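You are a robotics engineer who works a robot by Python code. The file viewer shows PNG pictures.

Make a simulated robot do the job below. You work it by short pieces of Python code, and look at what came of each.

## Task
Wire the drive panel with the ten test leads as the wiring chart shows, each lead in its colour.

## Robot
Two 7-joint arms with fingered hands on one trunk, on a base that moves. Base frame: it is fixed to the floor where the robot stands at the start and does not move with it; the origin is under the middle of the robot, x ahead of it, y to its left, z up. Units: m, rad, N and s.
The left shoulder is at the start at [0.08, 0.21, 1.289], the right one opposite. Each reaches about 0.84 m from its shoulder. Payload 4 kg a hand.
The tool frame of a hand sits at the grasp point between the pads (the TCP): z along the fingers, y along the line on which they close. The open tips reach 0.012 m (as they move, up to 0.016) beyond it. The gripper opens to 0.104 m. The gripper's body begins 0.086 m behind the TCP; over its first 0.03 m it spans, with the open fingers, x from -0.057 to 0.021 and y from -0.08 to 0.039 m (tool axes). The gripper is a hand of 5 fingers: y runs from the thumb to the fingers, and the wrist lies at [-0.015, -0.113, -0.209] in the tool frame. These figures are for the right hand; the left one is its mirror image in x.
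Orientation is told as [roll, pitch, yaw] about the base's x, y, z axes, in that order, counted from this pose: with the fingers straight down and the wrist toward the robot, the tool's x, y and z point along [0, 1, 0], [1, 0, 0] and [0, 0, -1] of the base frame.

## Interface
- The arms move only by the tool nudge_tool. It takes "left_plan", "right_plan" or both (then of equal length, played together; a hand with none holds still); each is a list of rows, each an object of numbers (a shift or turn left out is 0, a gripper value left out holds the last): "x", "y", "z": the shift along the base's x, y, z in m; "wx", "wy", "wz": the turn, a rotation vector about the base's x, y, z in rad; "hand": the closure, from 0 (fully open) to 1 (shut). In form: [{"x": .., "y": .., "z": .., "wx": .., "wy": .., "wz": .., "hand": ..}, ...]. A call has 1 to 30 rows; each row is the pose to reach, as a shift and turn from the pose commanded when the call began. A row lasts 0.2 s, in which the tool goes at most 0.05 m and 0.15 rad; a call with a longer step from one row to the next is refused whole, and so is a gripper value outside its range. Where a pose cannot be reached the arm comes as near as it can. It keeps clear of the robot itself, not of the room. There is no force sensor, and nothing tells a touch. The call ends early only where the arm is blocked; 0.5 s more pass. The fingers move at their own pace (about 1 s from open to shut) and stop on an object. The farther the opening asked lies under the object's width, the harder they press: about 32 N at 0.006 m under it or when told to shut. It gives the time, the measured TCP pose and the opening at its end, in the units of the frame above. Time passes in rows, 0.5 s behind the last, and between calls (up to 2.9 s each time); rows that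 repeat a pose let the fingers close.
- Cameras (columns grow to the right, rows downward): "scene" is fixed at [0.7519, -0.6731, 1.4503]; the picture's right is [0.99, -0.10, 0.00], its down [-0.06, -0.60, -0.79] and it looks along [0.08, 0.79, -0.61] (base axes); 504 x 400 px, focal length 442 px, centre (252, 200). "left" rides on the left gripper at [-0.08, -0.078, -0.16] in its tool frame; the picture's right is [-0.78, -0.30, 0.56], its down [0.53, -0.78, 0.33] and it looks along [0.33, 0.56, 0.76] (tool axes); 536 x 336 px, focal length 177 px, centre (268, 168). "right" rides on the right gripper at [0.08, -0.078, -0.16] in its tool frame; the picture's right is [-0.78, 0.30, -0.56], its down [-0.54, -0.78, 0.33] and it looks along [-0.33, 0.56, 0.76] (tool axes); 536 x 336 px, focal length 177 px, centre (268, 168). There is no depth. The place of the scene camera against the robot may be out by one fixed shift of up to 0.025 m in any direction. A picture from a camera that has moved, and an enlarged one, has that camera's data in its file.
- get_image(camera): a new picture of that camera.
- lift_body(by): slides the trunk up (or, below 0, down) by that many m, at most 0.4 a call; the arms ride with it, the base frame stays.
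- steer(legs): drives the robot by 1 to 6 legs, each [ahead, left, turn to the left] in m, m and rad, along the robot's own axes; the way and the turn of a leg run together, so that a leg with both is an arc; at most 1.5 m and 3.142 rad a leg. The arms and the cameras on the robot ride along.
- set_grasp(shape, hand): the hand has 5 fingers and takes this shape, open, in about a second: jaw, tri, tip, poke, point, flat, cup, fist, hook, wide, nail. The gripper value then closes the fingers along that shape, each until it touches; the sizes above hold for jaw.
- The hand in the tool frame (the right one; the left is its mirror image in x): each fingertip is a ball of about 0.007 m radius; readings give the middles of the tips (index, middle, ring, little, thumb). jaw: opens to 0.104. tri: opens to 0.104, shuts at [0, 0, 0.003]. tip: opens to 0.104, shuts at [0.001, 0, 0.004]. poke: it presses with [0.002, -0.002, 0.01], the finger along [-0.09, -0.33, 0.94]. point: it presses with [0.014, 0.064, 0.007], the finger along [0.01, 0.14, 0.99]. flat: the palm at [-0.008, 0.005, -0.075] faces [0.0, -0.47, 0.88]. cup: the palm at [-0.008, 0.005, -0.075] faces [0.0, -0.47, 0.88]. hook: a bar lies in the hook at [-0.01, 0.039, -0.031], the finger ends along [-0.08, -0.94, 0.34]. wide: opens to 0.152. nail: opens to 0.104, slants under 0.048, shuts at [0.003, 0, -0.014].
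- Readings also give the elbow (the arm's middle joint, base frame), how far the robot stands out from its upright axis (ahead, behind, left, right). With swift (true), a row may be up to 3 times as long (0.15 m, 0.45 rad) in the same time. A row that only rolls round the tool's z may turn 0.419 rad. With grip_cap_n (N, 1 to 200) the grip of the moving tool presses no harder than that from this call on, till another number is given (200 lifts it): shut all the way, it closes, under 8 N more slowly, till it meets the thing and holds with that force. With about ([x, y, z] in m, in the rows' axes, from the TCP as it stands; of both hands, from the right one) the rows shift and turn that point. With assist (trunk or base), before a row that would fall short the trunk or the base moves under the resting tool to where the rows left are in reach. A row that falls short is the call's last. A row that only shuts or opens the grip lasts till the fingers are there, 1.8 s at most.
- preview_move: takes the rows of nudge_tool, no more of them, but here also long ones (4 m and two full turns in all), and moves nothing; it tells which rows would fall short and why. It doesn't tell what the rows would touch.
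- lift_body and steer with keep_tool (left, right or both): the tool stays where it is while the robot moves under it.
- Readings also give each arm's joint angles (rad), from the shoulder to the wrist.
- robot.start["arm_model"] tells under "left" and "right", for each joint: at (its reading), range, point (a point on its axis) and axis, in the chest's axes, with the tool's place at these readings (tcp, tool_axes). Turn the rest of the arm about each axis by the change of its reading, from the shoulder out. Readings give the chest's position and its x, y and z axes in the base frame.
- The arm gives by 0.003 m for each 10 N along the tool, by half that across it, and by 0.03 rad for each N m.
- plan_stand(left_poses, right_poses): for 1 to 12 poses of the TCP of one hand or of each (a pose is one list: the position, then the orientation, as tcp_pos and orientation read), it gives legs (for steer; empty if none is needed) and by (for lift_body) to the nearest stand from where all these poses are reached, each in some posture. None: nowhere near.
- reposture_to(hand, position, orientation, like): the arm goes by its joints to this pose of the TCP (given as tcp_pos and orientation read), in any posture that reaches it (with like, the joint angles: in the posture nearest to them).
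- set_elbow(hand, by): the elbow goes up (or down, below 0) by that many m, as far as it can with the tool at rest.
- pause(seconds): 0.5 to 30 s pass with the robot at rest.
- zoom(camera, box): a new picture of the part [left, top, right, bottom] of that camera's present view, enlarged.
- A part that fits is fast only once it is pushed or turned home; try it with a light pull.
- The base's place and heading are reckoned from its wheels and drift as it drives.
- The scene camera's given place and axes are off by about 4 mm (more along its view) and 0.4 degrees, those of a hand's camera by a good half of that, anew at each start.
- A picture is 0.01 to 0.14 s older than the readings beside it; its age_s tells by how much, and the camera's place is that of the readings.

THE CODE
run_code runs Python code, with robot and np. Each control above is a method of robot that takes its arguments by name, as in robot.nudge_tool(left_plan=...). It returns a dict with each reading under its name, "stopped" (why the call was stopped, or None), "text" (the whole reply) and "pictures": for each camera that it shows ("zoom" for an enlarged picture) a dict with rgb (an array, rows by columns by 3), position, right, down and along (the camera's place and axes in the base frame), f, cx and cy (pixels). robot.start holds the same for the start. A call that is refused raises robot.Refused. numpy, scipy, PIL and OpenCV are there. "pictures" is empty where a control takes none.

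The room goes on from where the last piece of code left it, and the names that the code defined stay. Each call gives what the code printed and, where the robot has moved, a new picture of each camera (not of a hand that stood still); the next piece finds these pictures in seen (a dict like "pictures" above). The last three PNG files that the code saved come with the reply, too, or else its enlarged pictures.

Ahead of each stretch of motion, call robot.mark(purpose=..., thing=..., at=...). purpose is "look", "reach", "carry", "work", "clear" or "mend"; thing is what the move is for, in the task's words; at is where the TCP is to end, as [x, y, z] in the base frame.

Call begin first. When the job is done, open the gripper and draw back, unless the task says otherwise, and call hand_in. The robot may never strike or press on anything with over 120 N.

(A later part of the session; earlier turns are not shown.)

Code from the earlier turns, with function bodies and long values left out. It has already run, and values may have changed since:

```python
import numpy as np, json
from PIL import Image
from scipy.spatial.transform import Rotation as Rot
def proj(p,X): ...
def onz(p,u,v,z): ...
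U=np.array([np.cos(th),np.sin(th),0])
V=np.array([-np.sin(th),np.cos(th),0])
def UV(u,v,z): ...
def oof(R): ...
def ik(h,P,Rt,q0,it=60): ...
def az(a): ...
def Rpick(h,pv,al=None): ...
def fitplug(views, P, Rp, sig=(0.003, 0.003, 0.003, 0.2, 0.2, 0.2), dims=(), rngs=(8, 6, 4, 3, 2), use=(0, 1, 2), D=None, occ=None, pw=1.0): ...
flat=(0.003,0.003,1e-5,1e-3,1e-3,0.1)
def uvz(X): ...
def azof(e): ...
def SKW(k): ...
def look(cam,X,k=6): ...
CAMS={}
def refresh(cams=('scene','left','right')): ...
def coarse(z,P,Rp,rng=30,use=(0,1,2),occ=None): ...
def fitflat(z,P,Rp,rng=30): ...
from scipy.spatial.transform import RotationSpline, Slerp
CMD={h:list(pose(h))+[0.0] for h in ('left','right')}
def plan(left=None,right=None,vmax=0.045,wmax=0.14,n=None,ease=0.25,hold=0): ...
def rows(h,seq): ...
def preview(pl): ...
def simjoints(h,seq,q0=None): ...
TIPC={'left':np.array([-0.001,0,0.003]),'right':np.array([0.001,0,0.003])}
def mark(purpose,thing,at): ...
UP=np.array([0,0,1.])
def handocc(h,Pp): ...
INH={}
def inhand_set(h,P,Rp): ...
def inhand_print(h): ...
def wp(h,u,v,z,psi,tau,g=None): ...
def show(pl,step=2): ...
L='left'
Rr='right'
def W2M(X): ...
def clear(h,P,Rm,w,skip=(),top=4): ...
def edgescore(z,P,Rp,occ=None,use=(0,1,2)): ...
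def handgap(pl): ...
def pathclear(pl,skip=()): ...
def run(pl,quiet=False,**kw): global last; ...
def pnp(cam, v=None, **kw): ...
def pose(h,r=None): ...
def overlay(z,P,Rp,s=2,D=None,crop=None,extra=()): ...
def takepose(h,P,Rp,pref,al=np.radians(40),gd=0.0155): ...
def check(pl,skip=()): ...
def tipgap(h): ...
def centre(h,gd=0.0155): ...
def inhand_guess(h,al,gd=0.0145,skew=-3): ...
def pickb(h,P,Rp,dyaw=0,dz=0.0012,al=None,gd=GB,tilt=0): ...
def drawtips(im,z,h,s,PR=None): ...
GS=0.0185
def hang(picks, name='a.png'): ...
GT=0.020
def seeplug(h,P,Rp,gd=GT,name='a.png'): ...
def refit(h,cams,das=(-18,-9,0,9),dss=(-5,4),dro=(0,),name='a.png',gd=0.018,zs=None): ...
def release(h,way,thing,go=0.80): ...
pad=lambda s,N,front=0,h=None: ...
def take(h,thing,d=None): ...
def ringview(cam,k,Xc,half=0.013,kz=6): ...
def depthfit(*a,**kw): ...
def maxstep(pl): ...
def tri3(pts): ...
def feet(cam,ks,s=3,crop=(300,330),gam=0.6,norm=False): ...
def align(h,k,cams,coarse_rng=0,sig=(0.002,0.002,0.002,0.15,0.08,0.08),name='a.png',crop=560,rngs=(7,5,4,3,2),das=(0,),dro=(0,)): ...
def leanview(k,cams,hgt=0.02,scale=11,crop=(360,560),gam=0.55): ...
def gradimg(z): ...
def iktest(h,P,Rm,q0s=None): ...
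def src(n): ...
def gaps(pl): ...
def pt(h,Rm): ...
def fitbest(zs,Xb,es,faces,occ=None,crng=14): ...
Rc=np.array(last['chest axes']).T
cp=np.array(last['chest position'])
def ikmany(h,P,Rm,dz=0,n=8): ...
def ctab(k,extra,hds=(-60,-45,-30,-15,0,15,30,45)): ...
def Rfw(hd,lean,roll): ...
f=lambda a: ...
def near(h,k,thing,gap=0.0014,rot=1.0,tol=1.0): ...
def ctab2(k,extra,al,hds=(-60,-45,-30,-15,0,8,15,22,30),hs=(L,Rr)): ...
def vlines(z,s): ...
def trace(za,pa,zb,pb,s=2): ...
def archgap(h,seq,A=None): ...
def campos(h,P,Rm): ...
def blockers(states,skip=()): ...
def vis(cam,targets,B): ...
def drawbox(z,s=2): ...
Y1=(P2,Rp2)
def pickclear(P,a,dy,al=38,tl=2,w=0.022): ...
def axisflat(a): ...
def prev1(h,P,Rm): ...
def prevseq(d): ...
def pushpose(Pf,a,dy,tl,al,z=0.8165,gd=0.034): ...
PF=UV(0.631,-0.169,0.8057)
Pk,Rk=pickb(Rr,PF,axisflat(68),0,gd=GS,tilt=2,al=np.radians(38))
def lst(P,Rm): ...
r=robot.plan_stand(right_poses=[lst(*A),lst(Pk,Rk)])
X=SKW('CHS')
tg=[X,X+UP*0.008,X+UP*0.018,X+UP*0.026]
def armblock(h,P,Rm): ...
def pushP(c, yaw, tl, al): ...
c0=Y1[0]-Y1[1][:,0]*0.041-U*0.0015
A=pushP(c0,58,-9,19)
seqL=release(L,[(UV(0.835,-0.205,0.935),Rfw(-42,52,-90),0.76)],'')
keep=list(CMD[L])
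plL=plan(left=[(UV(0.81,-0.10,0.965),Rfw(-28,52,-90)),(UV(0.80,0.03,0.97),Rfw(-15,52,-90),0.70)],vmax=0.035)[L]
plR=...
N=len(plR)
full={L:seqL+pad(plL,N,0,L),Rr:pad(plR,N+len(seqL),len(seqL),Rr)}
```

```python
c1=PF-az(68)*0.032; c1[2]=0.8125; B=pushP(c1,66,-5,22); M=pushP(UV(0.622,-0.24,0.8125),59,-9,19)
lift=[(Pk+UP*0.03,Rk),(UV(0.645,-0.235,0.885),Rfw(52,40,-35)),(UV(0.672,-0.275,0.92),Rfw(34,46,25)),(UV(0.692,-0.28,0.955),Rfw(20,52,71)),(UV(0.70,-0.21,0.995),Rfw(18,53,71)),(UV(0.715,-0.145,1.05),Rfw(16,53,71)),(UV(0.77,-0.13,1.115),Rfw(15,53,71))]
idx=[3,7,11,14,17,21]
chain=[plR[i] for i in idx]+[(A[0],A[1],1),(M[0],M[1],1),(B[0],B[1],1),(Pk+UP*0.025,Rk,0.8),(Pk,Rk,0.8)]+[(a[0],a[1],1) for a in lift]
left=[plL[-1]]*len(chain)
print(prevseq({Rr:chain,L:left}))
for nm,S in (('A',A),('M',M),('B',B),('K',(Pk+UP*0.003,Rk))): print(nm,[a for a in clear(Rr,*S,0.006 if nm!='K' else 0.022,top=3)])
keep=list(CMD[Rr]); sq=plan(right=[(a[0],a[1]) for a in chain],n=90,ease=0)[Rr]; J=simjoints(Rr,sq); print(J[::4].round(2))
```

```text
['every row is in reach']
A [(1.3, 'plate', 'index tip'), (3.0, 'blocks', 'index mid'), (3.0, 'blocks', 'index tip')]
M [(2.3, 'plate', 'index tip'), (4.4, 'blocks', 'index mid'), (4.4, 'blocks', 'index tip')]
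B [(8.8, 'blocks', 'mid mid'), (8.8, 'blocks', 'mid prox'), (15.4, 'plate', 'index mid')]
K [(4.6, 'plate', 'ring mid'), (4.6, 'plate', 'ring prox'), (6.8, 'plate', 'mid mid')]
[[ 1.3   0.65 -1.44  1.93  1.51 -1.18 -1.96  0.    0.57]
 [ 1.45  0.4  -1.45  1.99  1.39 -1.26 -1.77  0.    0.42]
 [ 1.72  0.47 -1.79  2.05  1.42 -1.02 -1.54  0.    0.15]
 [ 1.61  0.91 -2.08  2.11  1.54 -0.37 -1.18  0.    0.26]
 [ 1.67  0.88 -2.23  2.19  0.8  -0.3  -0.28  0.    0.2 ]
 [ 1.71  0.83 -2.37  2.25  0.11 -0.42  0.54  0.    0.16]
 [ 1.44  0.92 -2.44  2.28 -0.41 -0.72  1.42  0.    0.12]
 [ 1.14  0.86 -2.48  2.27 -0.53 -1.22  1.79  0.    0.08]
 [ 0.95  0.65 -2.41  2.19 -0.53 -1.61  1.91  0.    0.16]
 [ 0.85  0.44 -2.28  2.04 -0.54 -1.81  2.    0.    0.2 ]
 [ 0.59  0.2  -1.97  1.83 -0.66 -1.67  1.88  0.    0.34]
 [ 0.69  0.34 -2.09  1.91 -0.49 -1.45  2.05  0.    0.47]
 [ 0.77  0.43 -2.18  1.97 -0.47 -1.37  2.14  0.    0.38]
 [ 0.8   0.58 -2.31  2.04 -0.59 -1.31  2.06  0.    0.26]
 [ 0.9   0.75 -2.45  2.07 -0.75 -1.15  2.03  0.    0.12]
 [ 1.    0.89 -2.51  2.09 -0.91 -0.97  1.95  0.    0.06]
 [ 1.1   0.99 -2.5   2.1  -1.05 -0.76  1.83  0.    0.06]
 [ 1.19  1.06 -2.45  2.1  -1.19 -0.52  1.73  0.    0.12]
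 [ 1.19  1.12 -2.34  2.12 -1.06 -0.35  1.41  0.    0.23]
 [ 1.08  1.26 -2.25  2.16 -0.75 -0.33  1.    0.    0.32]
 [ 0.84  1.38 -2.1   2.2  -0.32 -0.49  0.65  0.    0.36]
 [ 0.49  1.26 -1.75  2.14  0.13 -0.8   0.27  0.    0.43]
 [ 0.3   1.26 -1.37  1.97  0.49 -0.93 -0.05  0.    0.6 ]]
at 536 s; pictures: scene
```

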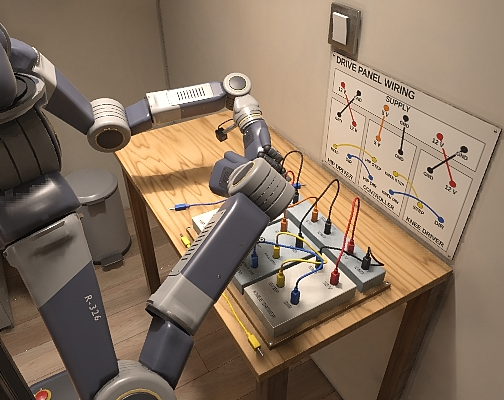

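```python
mark('clear','red lead plug in 12 V of supply',seqL[-1][0]); ok=run({L:seqL},quiet=True)
if ok:
    pl={L:pad(plL,len(plR),0,L),Rr:plR}; mark('reach','yellow lead',plR[-1][0]); run(pl)
    P,Rp=Y1; z=look(Rr,P-Rp[:,0]*0.02,4); P2,Rp2,e,sc=fitflat(z,P,Rp,25); print(uvz(P2),azof(Rp2[:,0]),e,sc,'moved',1000*uvz(P2-P)); print(tipgap(Rr))
    Image.fromarray(drawtips(overlay(z,P2,Rp2,s=2),z,Rr,2)).save('a.png')
```

```text
left uvz [0.7995 0.0313 0.9728] err mm [-0.5  1.3  2.8] (read [1.5 1.  0.2] ) mrad [ 2.  0. -3.] w 0.0286 q [ 0.78  0.54 -0.19  1.58  1.24 -1.84 -2.23] elb [0.47 0.05 0.94]
right uvz [ 0.6175 -0.2975  0.843 ] err mm [-3.1 -0.1  0. ] (read [-1.8  0.5 -0.4] ) mrad [-1. -2. -0.] w 0.0077 q [ 1.    0.38 -2.38  2.06 -0.62 -1.78  1.92] elb [ 0.43 -0.58  0.94]
t 544.5 chest z 1.2098 stopped None
[ 0.6249 -0.2556  0.8057] 91.21046774857012 0.37491897884485187 9.036546410209347 moved [ 0.  -0.6 -0. ]
(22.4, [0.0012, 0.0104, 0.0038], [0.0014, -0.012, 0.0031], 0.0077)
at 545 s; pictures: scene, right, left, a.png
```

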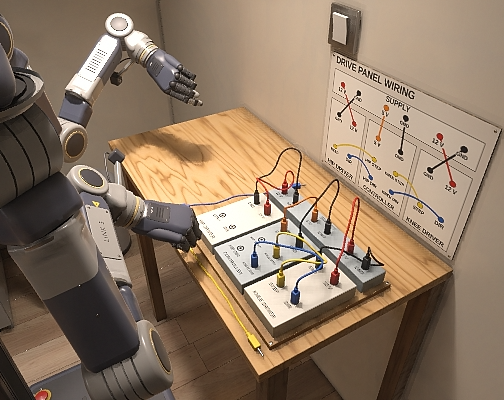

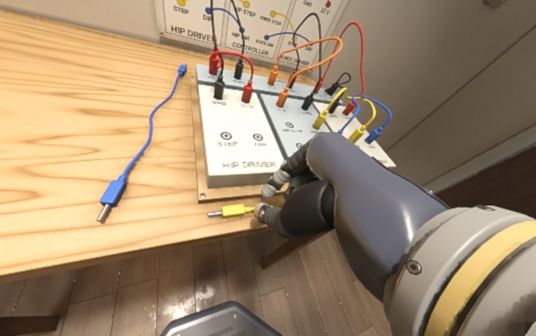

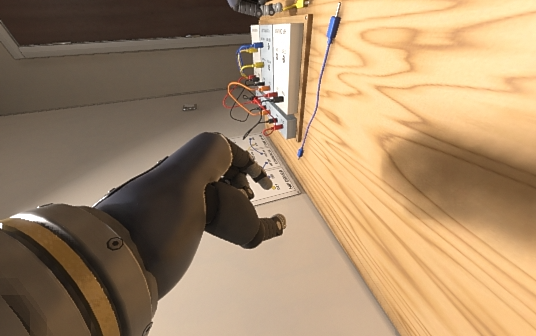

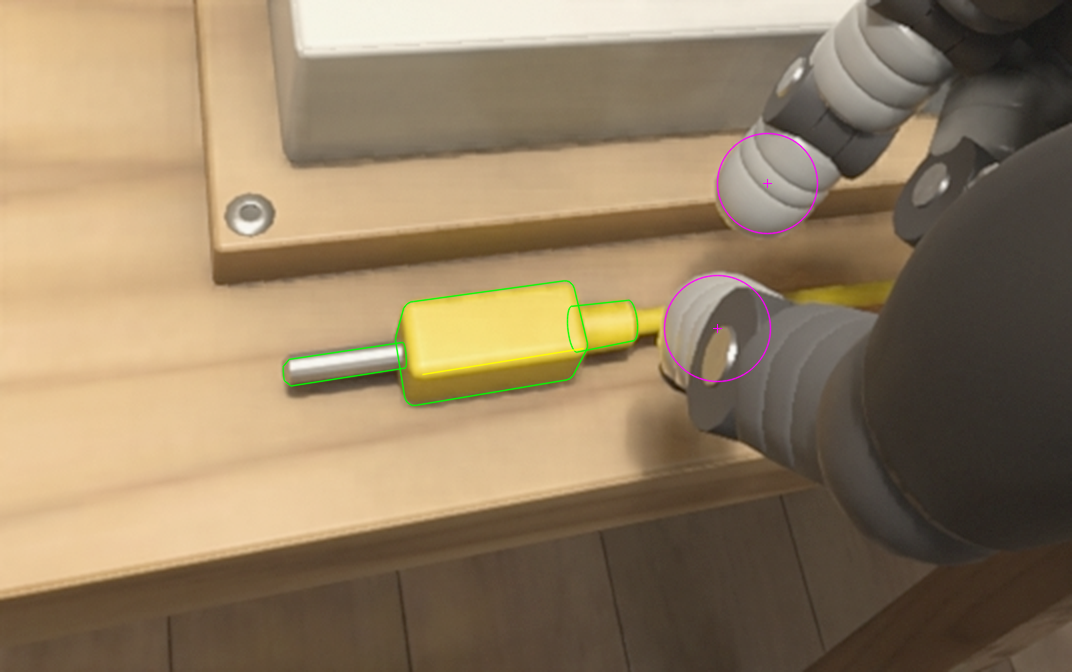

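```python
EY=UV(-0.0026,-0.0002,0.0008)
Pa_=A[0]-EY-UP*0.0005; mark('reach','yellow lead',Pa_)
seq=plan(right=[(Pa_+UP*0.012-U*0.001,A[1],0.93),(Pa_,A[1],0.93)],vmax=0.012)[Rr]; run({Rr:seq}); print(tipgap(Rr))
z=look(Rr,P2-Rp2[:,0]*0.02,5); Image.fromarray(drawtips(overlay(z,P2,Rp2,s=2),z,Rr,2)).save('a.png')
print(clear(Rr,*pose(Rr),0.0077,top=4))
```

```text
right uvz [ 0.6215 -0.2993  0.8142] err mm [-3.7 -2.1  0.5] (read [-1.2 -0.1  0. ] ) mrad [ 0. -2.  3.] w 0.0077 q [ 1.02  0.42 -2.41  1.98 -0.59 -1.71  2.  ] elb [ 0.43 -0.59  0.94]
t 545.6 chest z 1.2098 stopped None
(21.1, [0.0012, 0.0104, 0.0038], [0.0008, -0.0107, 0.0031], 0.0077)
[(1.1, 'plate', 'index tip'), (3.6, 'blocks', 'index mid'), (3.6, 'blocks', 'index tip'), (8.9, 'plate', 'index mid')]
at 546 s; pictures: scene, right, a.png
```

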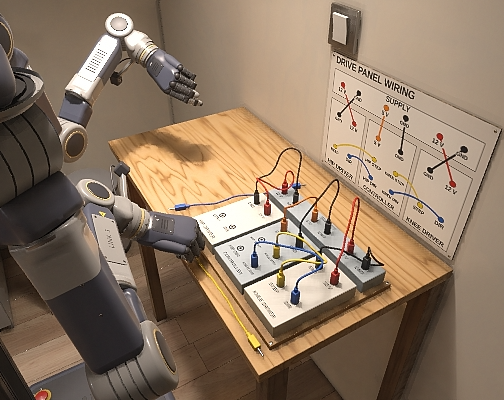

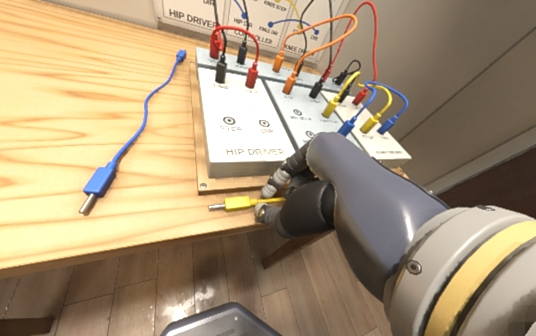

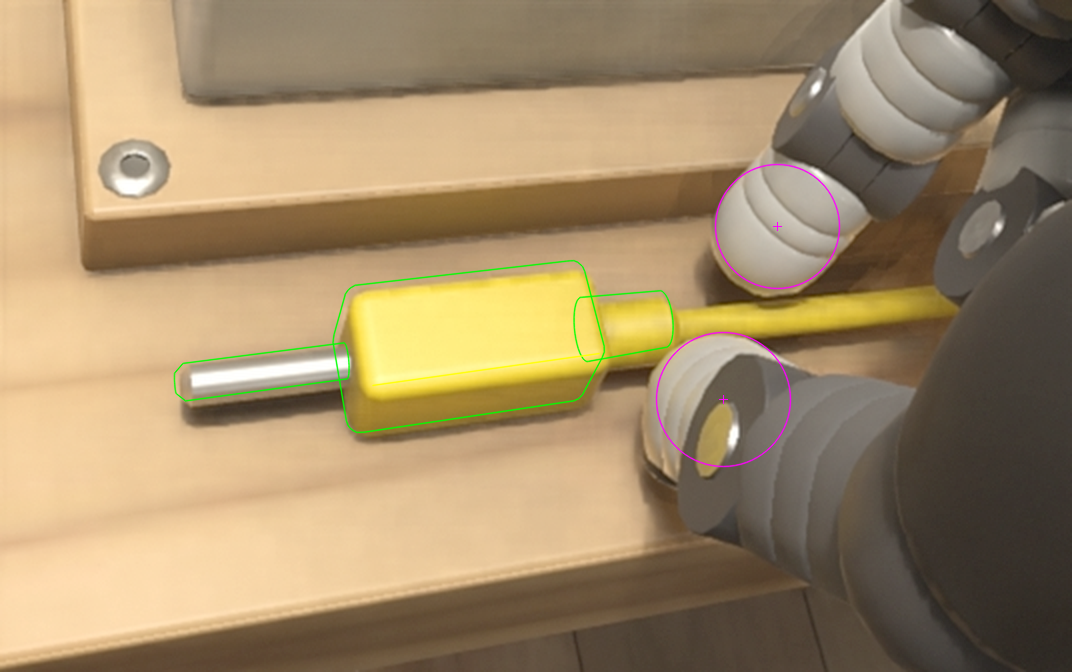

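```python
EY=UV(-0.003,-0.0015,0.0012)
sq=plan(right=[(M[0]-EY,M[1]),(B[0]-EY,B[1])],vmax=0.014,wmax=0.06)[Rr]
keep=list(CMD[Rr]); CMD[Rr]=list(sq[-1])
Pp=Pk+UP*0.027-EY*[1,1,0]
sq2=plan(right=[(B[0]-EY+UP*0.012-az(66)*0.002,B[1],0.92),(Pp,Rk,0.79)],vmax=0.02,wmax=0.11)[Rr]; CMD[Rr]=keep
print(len(sq),len(sq2),prevseq({Rr:sq+sq2})); pathclear({Rr:[(p+EY,r,g) for p,r,g in sq+sq2]})
mark('work','slide the yellow lead out from beside the panel',sq[-1][0]); run({Rr:sq+sq2})
z=look(Rr,PF-az(68)*0.012,4); Image.fromarray(drawtips(overlay(z,PF,axisflat(68),s=2),z,Rr,2)).save('a.png')
```

```text
9 5 ['every row is in reach']
right tightest ((-0.4, 'plate', 'index tip'), 0)
right uvz [ 0.6241 -0.1888  0.8364] err mm [-2.  -1.7  0.4] (read [-0.6  0.9  1.3] ) mrad [-4.  0. -1.] w 0.0212 q [ 0.91  0.35 -2.25  1.96 -0.49 -1.33  2.07] elb [ 0.43 -0.57  0.94]
t 548.7 chest z 1.2099 stopped None
at 549 s; pictures: scene, right, a.png
```

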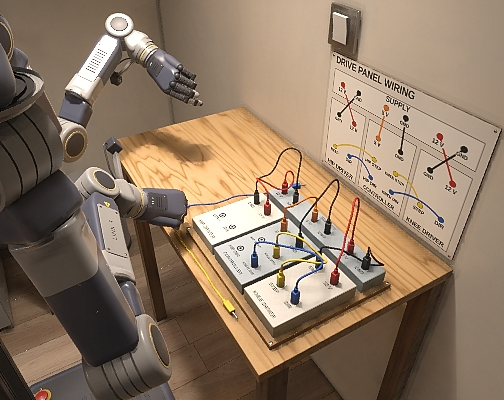

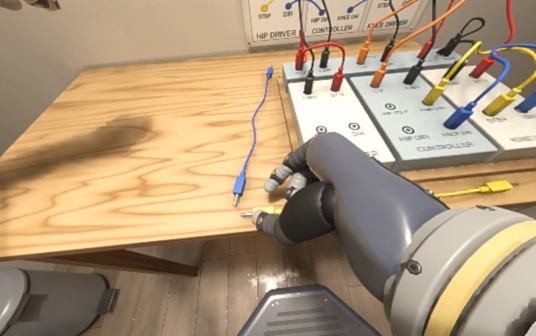

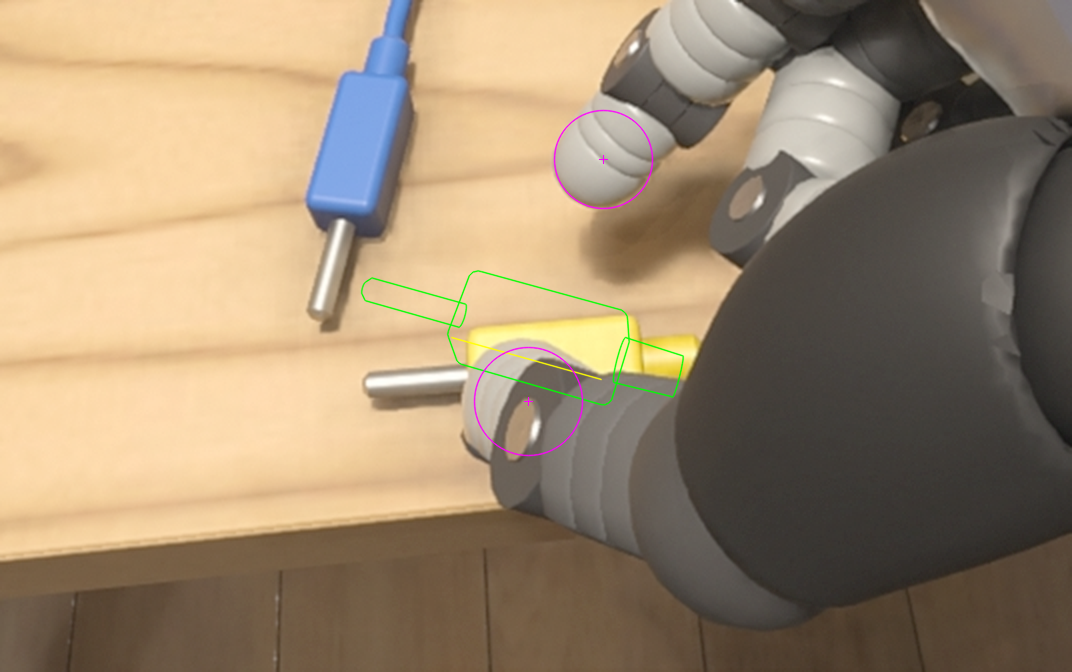

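```python
pnp(Rr); z=look(Rr,UV(0.62,-0.18,0.806),5); P0_=UV(0.620,-0.169,0.8057); occ=handocc(Rr,P0_)
d,sc=coarse(z,P0_,axisflat(90),30,occ=occ); uv=proj(z,P0_)+d; P2=onz(z,uv[0],uv[1],0.8057); P2,Rp2,_,e=fitplug([z],P2,axisflat(90),sig=flat,rngs=(5,4,3,2),occ=occ); print(uvz(P2),azof(Rp2[:,0]),e)
Image.fromarray(drawtips(overlay(z,P2,Rp2,s=2),z,Rr,2)).save('a.png')
a=azof(Rp2[:,0])
for al in (38,33):
  for dy in (0,-6,-10,-14,-18):
    print(al,dy,[(tl,pickclear(P2,a,dy,al=al,tl=tl,w=0.02)[0]) for tl in (2,-4)])
```

```text
right 4 mean off mm [ 0.02 -0.23] score 0.94
  pnp right 4 [-0.8  0.5  0.4 -0.8 -0.5 -0.2] px 0.03
[ 0.6185 -0.1691  0.8057] 89.26843016442893 0.24201938204263046
38 0 [(2, (-0.1, 'plate', 'ring mid')), (-4, (2.2, 'plate', 'little mid'))]
38 -6 [(2, (0.2, 'plate', 'ring mid')), (-4, (3.1, 'plate', 'ring mid'))]
38 -10 [(2, (1.6, 'plate', 'ring mid')), (-4, (4.5, 'plate', 'ring mid'))]
38 -14 [(2, (3.9, 'plate', 'ring mid')), (-4, (6.7, 'plate', 'ring mid'))]
38 -18 [(2, (6.8, 'plate', 'mid mid')), (-4, (9.3, 'plate', 'ring mid'))]
33 0 [(2, (0.1, 'blocks', 'ring prox')), (-4, (3.0, 'blocks', 'ring prox'))]
33 -6 [(2, (3.9, 'plate', 'ring mid')), (-4, (6.8, 'plate', 'ring mid'))]
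33 -10 [(2, (4.8, 'plate', 'ring mid')), (-4, (7.9, 'plate', 'ring mid'))]
33 -14 [(2, (6.5, 'plate', 'ring mid')), (-4, (9.6, 'plate', 'ring mid'))]
33 -18 [(2, (8.8, 'plate', 'ring mid')), (-4, (11.8, 'plate', 'ring mid'))]
at 549 s; pictures: a.png
```

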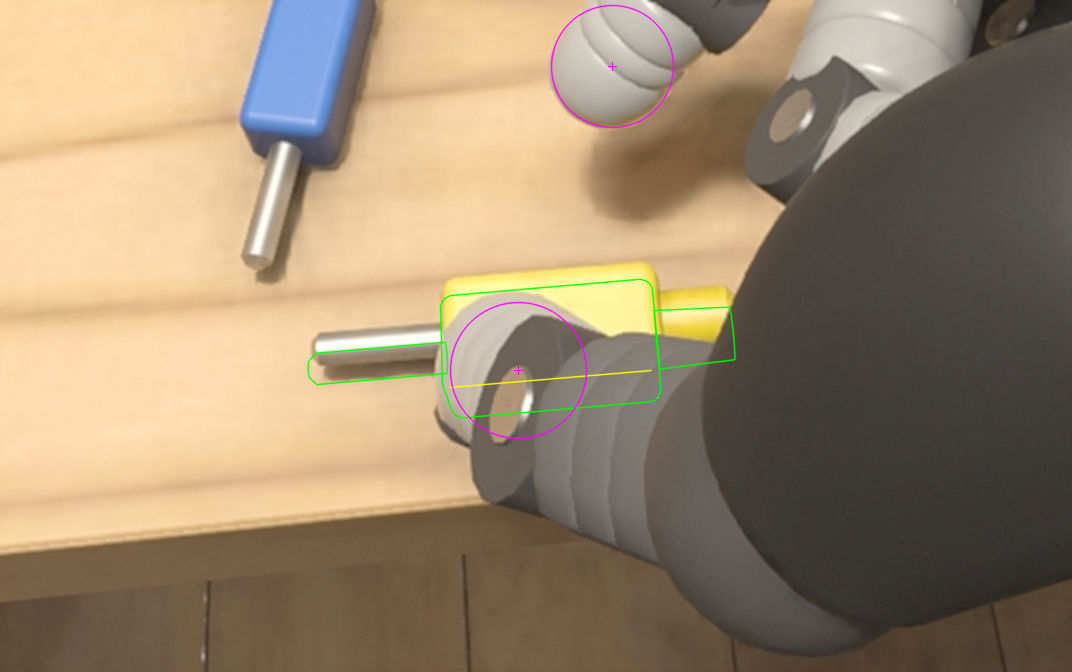

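```python
P2,Rp2,_,e=fitplug([z],P2+U*0.0023,Rp2,sig=flat,rngs=(3,2,2),occ=occ); print(uvz(P2),azof(Rp2[:,0]),e,pickclear(P2,azof(Rp2[:,0]),-10,al=36,tl=-2,w=0.02))
Image.fromarray(drawtips(overlay(z,P2,Rp2,s=2),z,Rr,2)).save('b.png')
if abs(uvz(P2)[0]-0.6207)<0.0012:
    Pg,Rg=pickb(Rr,P2,Rp2,-10,tilt=-2,gd=GS,al=np.radians(36)); Pc=Pg-UV(-0.0025,-0.0015,0); Pc[2]=0.8093; g=CMD[Rr][2]
    seq=plan(right=[(Pc+UP*0.014,Rg,g),(Pc,Rg,g)],vmax=0.015,wmax=0.1)[Rr]; print(prevseq({Rr:seq})); mark('reach','yellow lead',Pc)
    run({Rr:seq+[(Pc,Rg,1.0)]*4},grip_cap_n=7); print(tipgap(Rr))
    inhand_guess(Rr,36,0.0185,0); INH[Rr]=(INH[Rr][0]+[-0.002,0,0.003],INH[Rr][1]); refit(Rr,[Rr],das=(0,),dss=(-6,0,6))
```

```text
[ 0.6204 -0.1691  0.8057] 88.32094872389943 0.26934037433453667 ((4.6, 'plate', 'ring mid'), 29, 11)
['every row is in reach']
right uvz [ 0.6223 -0.1904  0.8108] err mm [ 0.5 -1.8  1.5] (read [-0.6 -0.4  0.8] ) mrad [4. 0. 1.] w 0.0073 q [ 0.9   0.5  -2.33  1.92 -0.48 -1.16  2.09] elb [ 0.46 -0.6   0.95]
t 551.2 chest z 1.2099 stopped None
(23.3, [0.0017, 0.0063, 0.0045], [-0.0004, -0.0169, 0.003], 0.0073)
  scores [0.43, 0.31, 0.24]
right in hand: alpha 38.2 skew -6.1 roll 20.3 tip [24.9 -7.  27.6] pinch in plug [-17.5  -0.5  -4.2]
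at 551 s; pictures: scene, right, b.png, a.png
```

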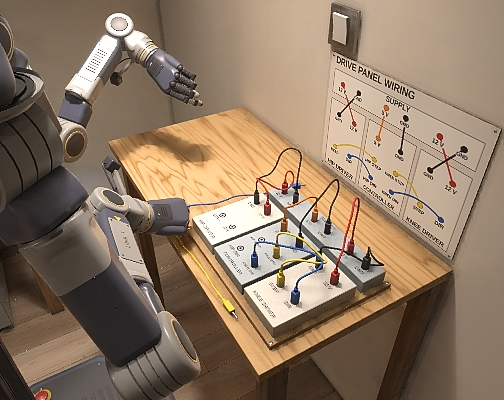

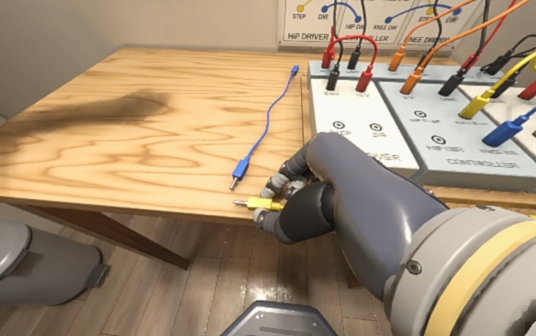

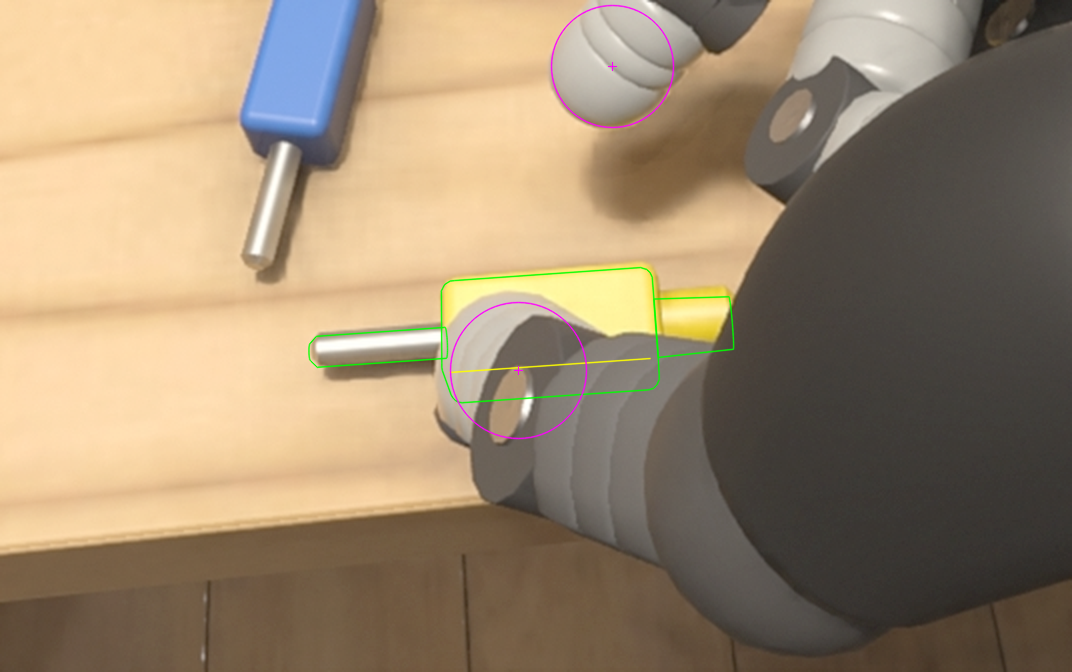

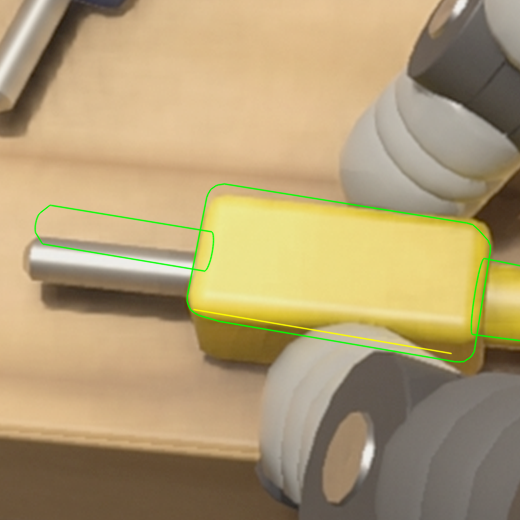

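```python
pnp(Rr); z=look(Rr,pose(Rr)[0],6); occ=handocc(Rr,P2); out=[]
for du in (-0.001,-0.003,-0.005):
  for a in (80,85):
    Pa=P2+U*du; Ra=axisflat(a); d,sc=coarse(z,Pa,Ra,8,occ=occ); uv=proj(z,Pa)+d; Pa=onz(z,uv[0],uv[1],0.8057)
    Pa,Ra,_,e=fitplug([z],Pa,Ra,sig=(0.002,0.002,0.001,0.1,0.06,0.1),rngs=(5,4,3,2),occ=occ); out.append((edgescore(z,Pa,Ra,occ),Pa,Ra))
out.sort(key=lambda a:-a[0]); _,Pa,Ra=out[0]; print([round(a[0],2) for a in out],uvz(Pa),uvz(Ra[:,0])); inhand_set(Rr,Pa,Ra); inhand_print(Rr)
Image.fromarray(drawtips(overlay(z,Pa,Ra,s=2),z,Rr,2)).save('a.png')
zl=look(L,Pa,6); zsn=look('scene',Pa,6)
Image.fromarray(np.hstack([overlay(q,Pa,Ra,s=3,crop=600) for q in (zl,zsn)])).save('b.png')
```

```text
right 4 mean off mm [0.77 0.38] score 0.97
  pnp right 4 [-1.6  0.   0.5 -0.3 -0.9 -1.6] px 0.03
[0.59, 0.57, 0.54, 0.54, 0.53, 0.51] [ 0.6171 -0.1694  0.8059] [ 0.0817  0.9955 -0.0472]
right in hand: alpha 38.6 skew -7.1 roll -2.3 tip [ 25.1 -10.   25.5] pinch in plug [-16.7  -0.6   1.7]
at 551 s; pictures: a.png, b.png
```

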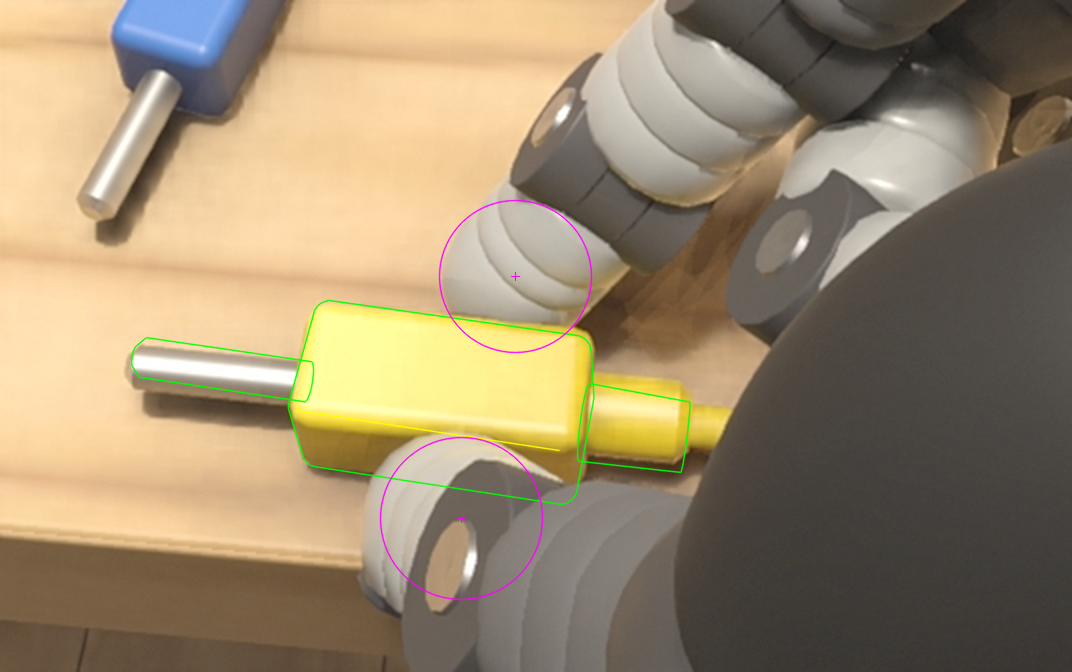

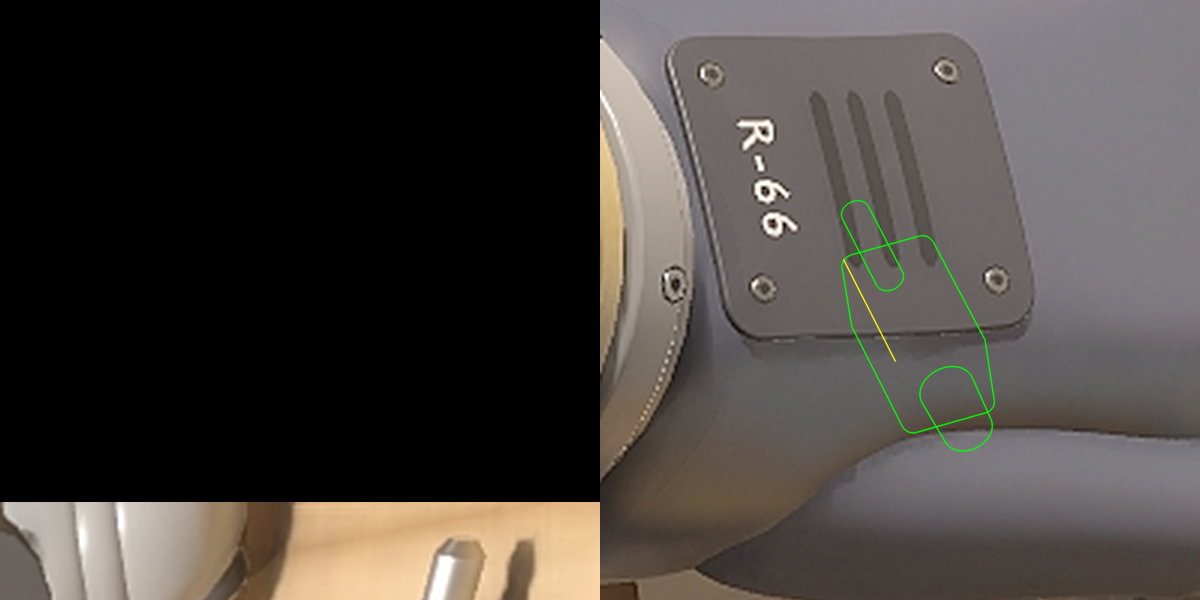

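```python
P0,R0,g=CMD[Rr]; P0=P0.copy(); mark('carry','yellow lead',P0+UP*0.027+UV(0.006,-0.006,0))
run({Rr:[(P0+UP*0.004,R0,1),(P0+UP*0.009+UV(0.001,-0.001,0),R0,1),(P0+UP*0.018+UV(0.003,-0.003,0),R0,1),(P0+UP*0.027+UV(0.005,-0.006,0),R0,1)]},grip_cap_n=8); print(tipgap(Rr))
pnp(Rr); t=tipgap(Rr); INH[Rr]=(INH[Rr][0]+[0,(t[1][1]+t[2][1])/2+0.0053,0],INH[Rr][1]); refit(Rr,[Rr],das=(-12,-6,0),dss=(-4,3))
```

```text
right uvz [ 0.6246 -0.1962  0.8372] err mm [-2.2 -1.6  0.9] (read [-1.9  0.3  1.5] ) mrad [ 0.  2. -1.] w 0.01 q [ 0.92  0.5  -2.28  2.   -0.42 -1.2   2.  ] elb [ 0.45 -0.6   0.95]
t 552.4 chest z 1.2084 stopped None
(22.9, [0.0017, 0.0075, 0.0039], [0.0, -0.0153, 0.0043], 0.01)
right 3 mean off mm [ 0.1  -0.53] score 0.97
  pnp right 3 [-0.4  0.6  0.2  0.3 -0.4 -0.3] px 0.02
  scores [0.83, 0.83, 0.79, 0.75, 0.48, 0.42]
right in hand: alpha 37.8 skew -7.9 roll 4.5 tip [25.6 -8.7 24.6] pinch in plug [-16.2  -0.5   1. ]
at 552 s; pictures: scene, right, a.png
```

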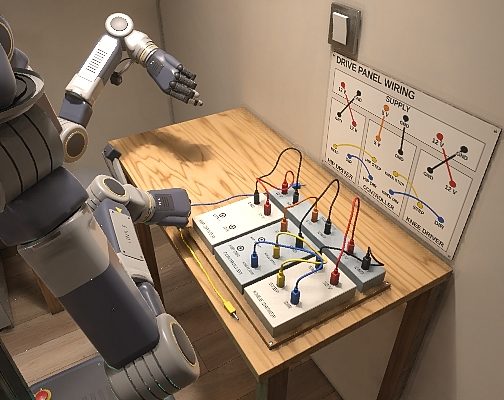

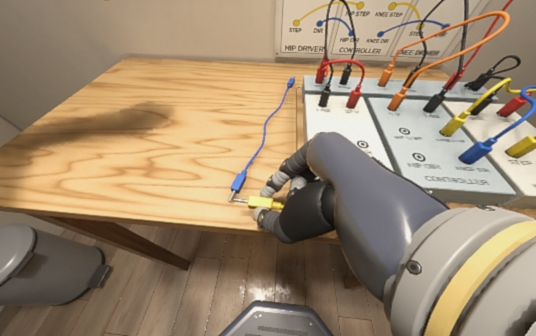

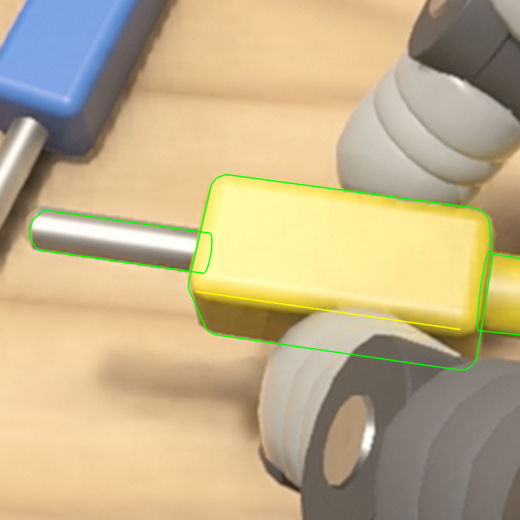

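```python
lift=[(UV(0.645,-0.235,0.885),Rfw(55,40,-40)),(UV(0.672,-0.27,0.92),Rfw(36,46,18)),(UV(0.690,-0.275,0.955),Rfw(20,52,62)),(UV(0.692,-0.205,0.99),Rfw(18,52,62)),(UV(0.705,-0.14,1.05),Rfw(16,53,62)),(UV(0.765,-0.125,1.115),Rfw(12,53,62))]
plR=plan(right=lift,vmax=0.032,wmax=0.147,ease=0.08,n=30)[Rr]
pl={Rr:plR}; print(gaps(pl),maxstep(pl)); pathclear(pl); print(prevseq(pl)); show(pl,4)
Xn=UV(0.625,-0.445,0.806); print(np.round([np.linalg.norm(a[0]-Xn) for a in plR],3))
```

```text
[0.253 0.25  0.249 0.248 0.247 0.248 0.248 0.249 0.25  0.251 0.252 0.252
 0.252 0.25  0.248 0.246 0.245 0.244 0.235 0.213 0.191 0.172 0.155 0.141
 0.128 0.12  0.114 0.112 0.116 0.118] [(np.float64(0.025), 0.113)]
right tightest ((4.4, 'blocks', 'ring mid'), 0)
['every row is in reach']
right min margin 0.07 max err 0.0 max dq 0.16
   [ 0.628 -0.197  0.839] [ 0.89  0.54 -2.27  2.   -0.42 -1.19  2.01  0.    0.3 ]
   [ 0.642 -0.229  0.878] [ 0.97  0.79 -2.45  2.09 -0.73 -1.06  2.02  0.    0.11]
   [ 0.657 -0.254  0.901] [ 1.08  0.96 -2.5   2.11 -0.99 -0.83  1.91  0.    0.07]
   [ 0.672 -0.27   0.92 ] [ 1.19  1.07 -2.44  2.09 -1.24 -0.52  1.8   0.    0.13]
   [ 0.686 -0.274  0.942] [ 1.1   1.2  -2.29  2.15 -0.9  -0.4   1.2   0.    0.28]
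   [ 0.691 -0.222  0.981] [ 0.78  1.24 -2.08  2.21 -0.36 -0.65  0.7   0.    0.36]
   [ 0.702 -0.145  1.041] [ 0.4   1.09 -1.66  2.14  0.02 -0.95  0.32  0.    0.43]
   [ 0.761 -0.125  1.111] [ 0.21  1.14 -1.27  1.97  0.29 -1.06  0.07  0.    0.6 ]
   [ 0.765 -0.125  1.115] [ 0.19  1.12 -1.24  1.95  0.3  -1.06  0.03  0.    0.61]
[0.25  0.244 0.238 0.233 0.229 0.225 0.222 0.219 0.216 0.214 0.212 0.212
 0.214 0.217 0.219 0.223 0.227 0.232 0.245 0.268 0.291 0.315 0.34  0.364
 0.389 0.411 0.43  0.448 0.463 0.466]
at 552 s; pictures: scene
```

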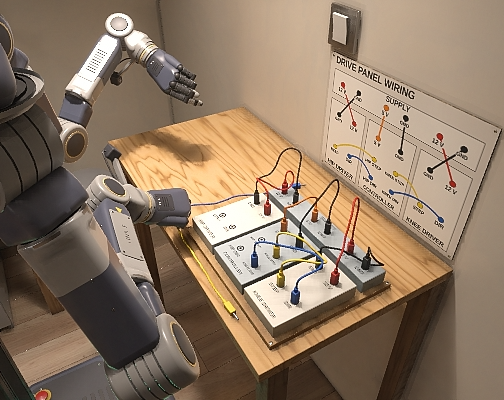

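```python
lift=[(UV(0.638,-0.228,0.885),Rfw(57,39,-48)),(UV(0.670,-0.27,0.92),Rfw(36,46,15)),(UV(0.688,-0.272,0.955),Rfw(20,52,62)),(UV(0.688,-0.195,0.98),Rfw(20,52,62)),(UV(0.695,-0.11,1.015),Rfw(20,53,62)),(UV(0.725,-0.09,1.08),Rfw(17,53,62)),(UV(0.775,-0.11,1.115),Rfw(12,53,62))]
plR=plan(right=lift,vmax=0.032,wmax=0.16,ease=0.08,n=30)[Rr]
pl={Rr:plR}; g=handgap(pl); ms=maxstep(pl); print(g,ms); pathclear(pl); pv_=prevseq(pl); print(pv_)
if g>0.04 and ms[0][1]<0.149 and 'every row' in pv_[0]:
    mark('carry','yellow lead',plR[-1][0]); run(pl,grip_cap_n=8); print(tipgap(Rr))
```

```text
0.08 [(np.float64(0.025), 0.127)]
right tightest ((5.3, 'blocks', 'ring mid'), 0)
['every row is in reach']
right uvz [ 0.7716 -0.1084  1.1171] err mm [-3.4  1.6  2.1] (read [ 0.1  1.6 -0.5] ) mrad [2. 0. 8.] w 0.0063 q [ 0.18  1.91 -1.82  1.9   0.29 -0.8   0.97] elb [ 0.65 -0.54  1.31]
t 559.2 chest z 1.2098 stopped None
(23.0, [0.0009, 0.0083, 0.0044], [0.0001, -0.0146, 0.0029], 0.0063)
at 561 s; pictures: scene, right
```

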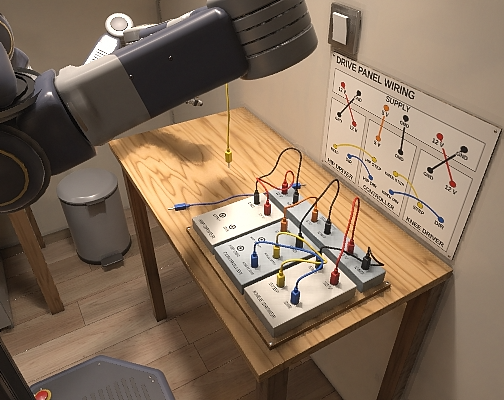

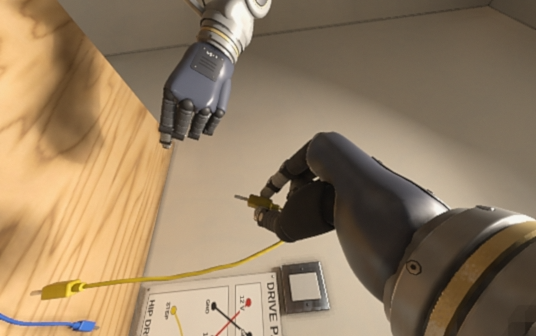

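```python
refresh(); pnp(L); pnp(Rr)
refit(Rr,[Rr],das=(-18,-9,0,9),dss=(-4,4),name='b.png')
PH,RH=hang({'scene':(229,157),Rr:(57,290)})
```

```text
left 4 mean off mm [ 1.68 -1.35] score 0.93
  pnp left 4 [-0.6 -0.3 -0.4  0.5  0.6 -0. ] px 0.02
  pnp right 0 [0. 0. 0. 0. 0. 0.] px None
  scores [0.69, 0.68, 0.64, 0.62, 0.61, 0.61, 0.4, 0.22]
right in hand: alpha 31.1 skew -2.5 roll 7.2 tip [28.2 -5.9 22. ] pinch in plug [-17.   -1.4   1.2]
  rolls [(-18, np.float64(0.69)), (-19, np.float64(0.69)), (-24, np.float64(0.59)), (10, np.float64(0.55)), (10, np.float64(0.51))]
hanging plug [ 0.7821 -0.1709  0.9013] dir [-0.0019 -0.0168 -0.9999] face az 18 miss mm [0.7 0.7]
at 561 s; pictures: b.png, a.png
```

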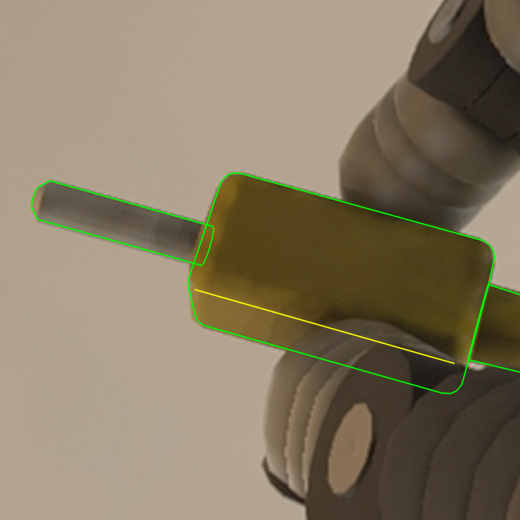

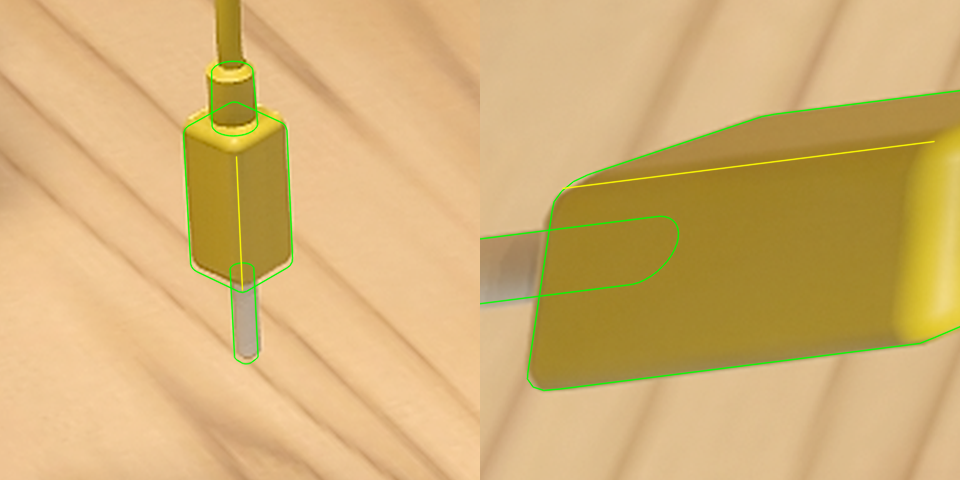

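```python
Pt,Rt,hv=takepose(L,PH,RH,10,al=np.radians(38),gd=GT); Pt=Pt-UP*0.004+UV(0.0015,0,0)-hv*0.002
pl=plan(left=[(UV(0.735,-0.085,0.935),Slerp([0,1],Rot.from_matrix([CMD[L][1],Rt]))(0.6).as_matrix(),0.70),(Pt-hv*0.05+V*0.008,Rt,0.70),(Pt-hv*0.024,Rt,0.70),(Pt,Rt,0.70)],vmax=0.04); print(uvz(Pt),azof(hv),gaps(pl)); check(pl)
```

```text
[ 0.7801 -0.1717  0.92  ] 18.49012318867624 [0.103 0.096 0.095 0.098 0.09  0.089 0.051 0.026 0.026 0.03 ]
left min margin 0.23 max err 0.0 max dq 0.26
hand gap 0.026
left tightest ((66.3, 'HG', 'index mid'), 8)
tcp dist [0.201 0.186 0.187 0.203 0.206]
left max step 0.035 0.095
['every row is in reach']
at 561 s; pictures: scene
```

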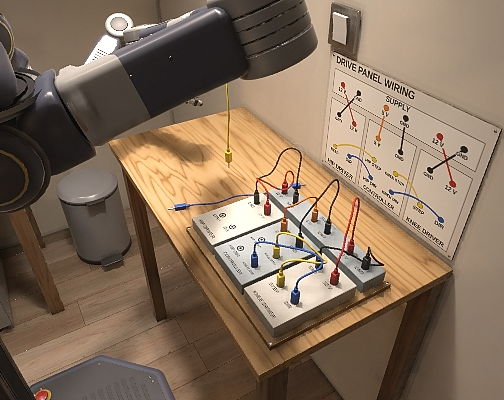

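```python
mark('reach','yellow lead: hanging plug',Pt); run(pl); pnp(L); PH,RH=seeplug(L,PH,RH)
zsn=look('scene',PH,6); Image.fromarray(overlay(zsn,PH,RH,s=3,crop=500)).save('b.png')
```

```text
left uvz [ 0.7798 -0.1716  0.9231] err mm [-0.3  0.1  3.1] (read [-1.1  2.   1.6] ) mrad [-2.  0. -4.] w 0.0288 q [ 0.49 -0.04 -0.74  2.06  0.2  -1.   -1.34] elb [ 0.35 -0.05  0.91]
t 563.3 chest z 1.2092 stopped None
left 3 mean off mm [ 3.87 -0.5 ] score 0.96
  pnp left 3 [-1.1 -0.9 -1.6  0.2  0.1 -0.3] px 0.01
left in hand: alpha 39.5 skew 1.3 roll -5.2 tip [-24.9   1.9  24.2] pinch in plug [-16.5   1.9  -0. ]
  rms 0.54 at [ 0.782  -0.1727  0.9033] centre [ 1.3 -1.8  4.4]
at 563 s; pictures: scene, left, a.png, b.png
```

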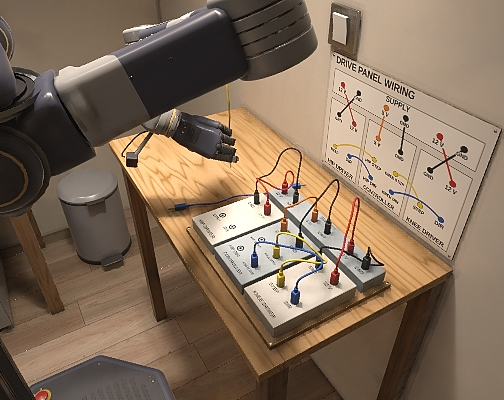

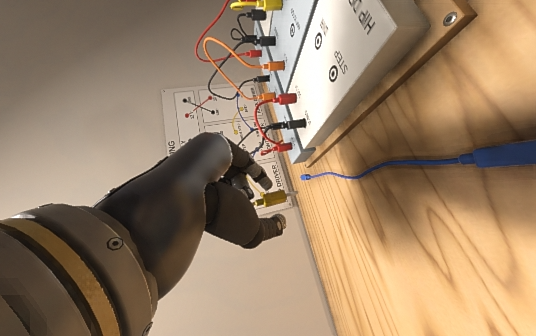

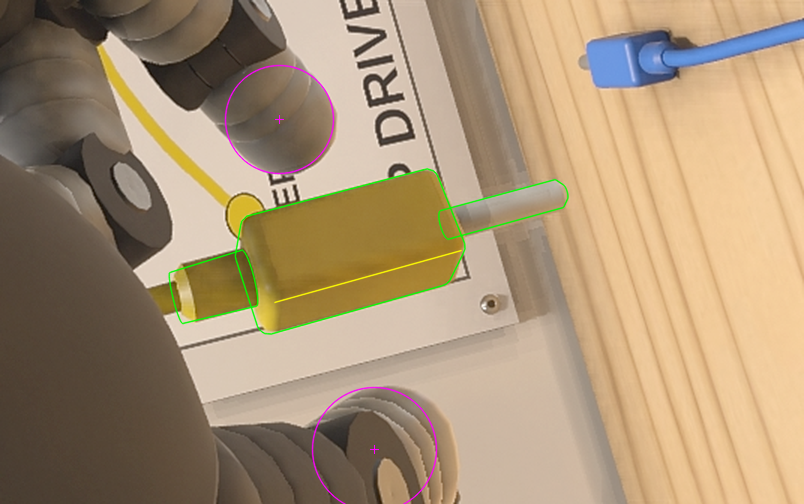

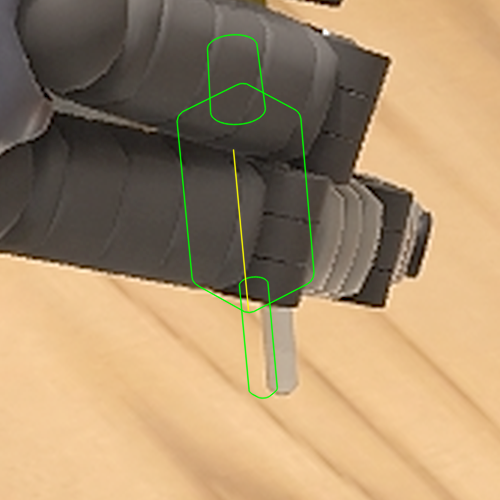

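```python
zl=look(L,PH-RH[:,0]*0.008,6); r_=PH-zl['position']; r_/=np.linalg.norm(r_)
inhand_set(L,PH+r_*0.0028,RH); d=centre(L,0.0195)-az(18)*0.0008; print(1000*uvz(d))
take(L,'yellow lead: hanging plug',d); refit(L,[L,'scene'],das=(-4,4),dss=(-4,3),name='b.png')
```

```text
[ 3.2 -2.4  3.1]
left uvz [ 0.782  -0.1727  0.9236] err mm [-1.3  1.4  0.5] (read [ 0.3  0.9 -0.4] ) mrad [-2.  1. -4.] w 0.0059 q [ 0.48 -0.01 -0.75  2.05  0.19 -1.   -1.31] elb [ 0.35 -0.04  0.91]
t 565.4 chest z 1.2091 stopped None
(22.1, [-0.0021, 0.009, 0.004], [-0.0002, -0.013, 0.0032], 0.0059)
left in hand: alpha 40.2 skew -3.6 roll -3.4 tip [-28.8  -5.5  26.1] pinch in plug [-19.5   1.3  -0.7]
  rms 0.6 pin dir [ 0.0131  0.0528 -0.9985] tip [ 0.7828 -0.1673  0.8847]
  scores [0.65, 0.64, 0.48, 0.44]
left in hand: alpha 40.0 skew -3.7 roll -1.9 tip [-28.2  -4.7  28. ] pinch in plug [-20.2   0.4   1.4]
at 565 s; pictures: scene, left, a.png, b.png
```

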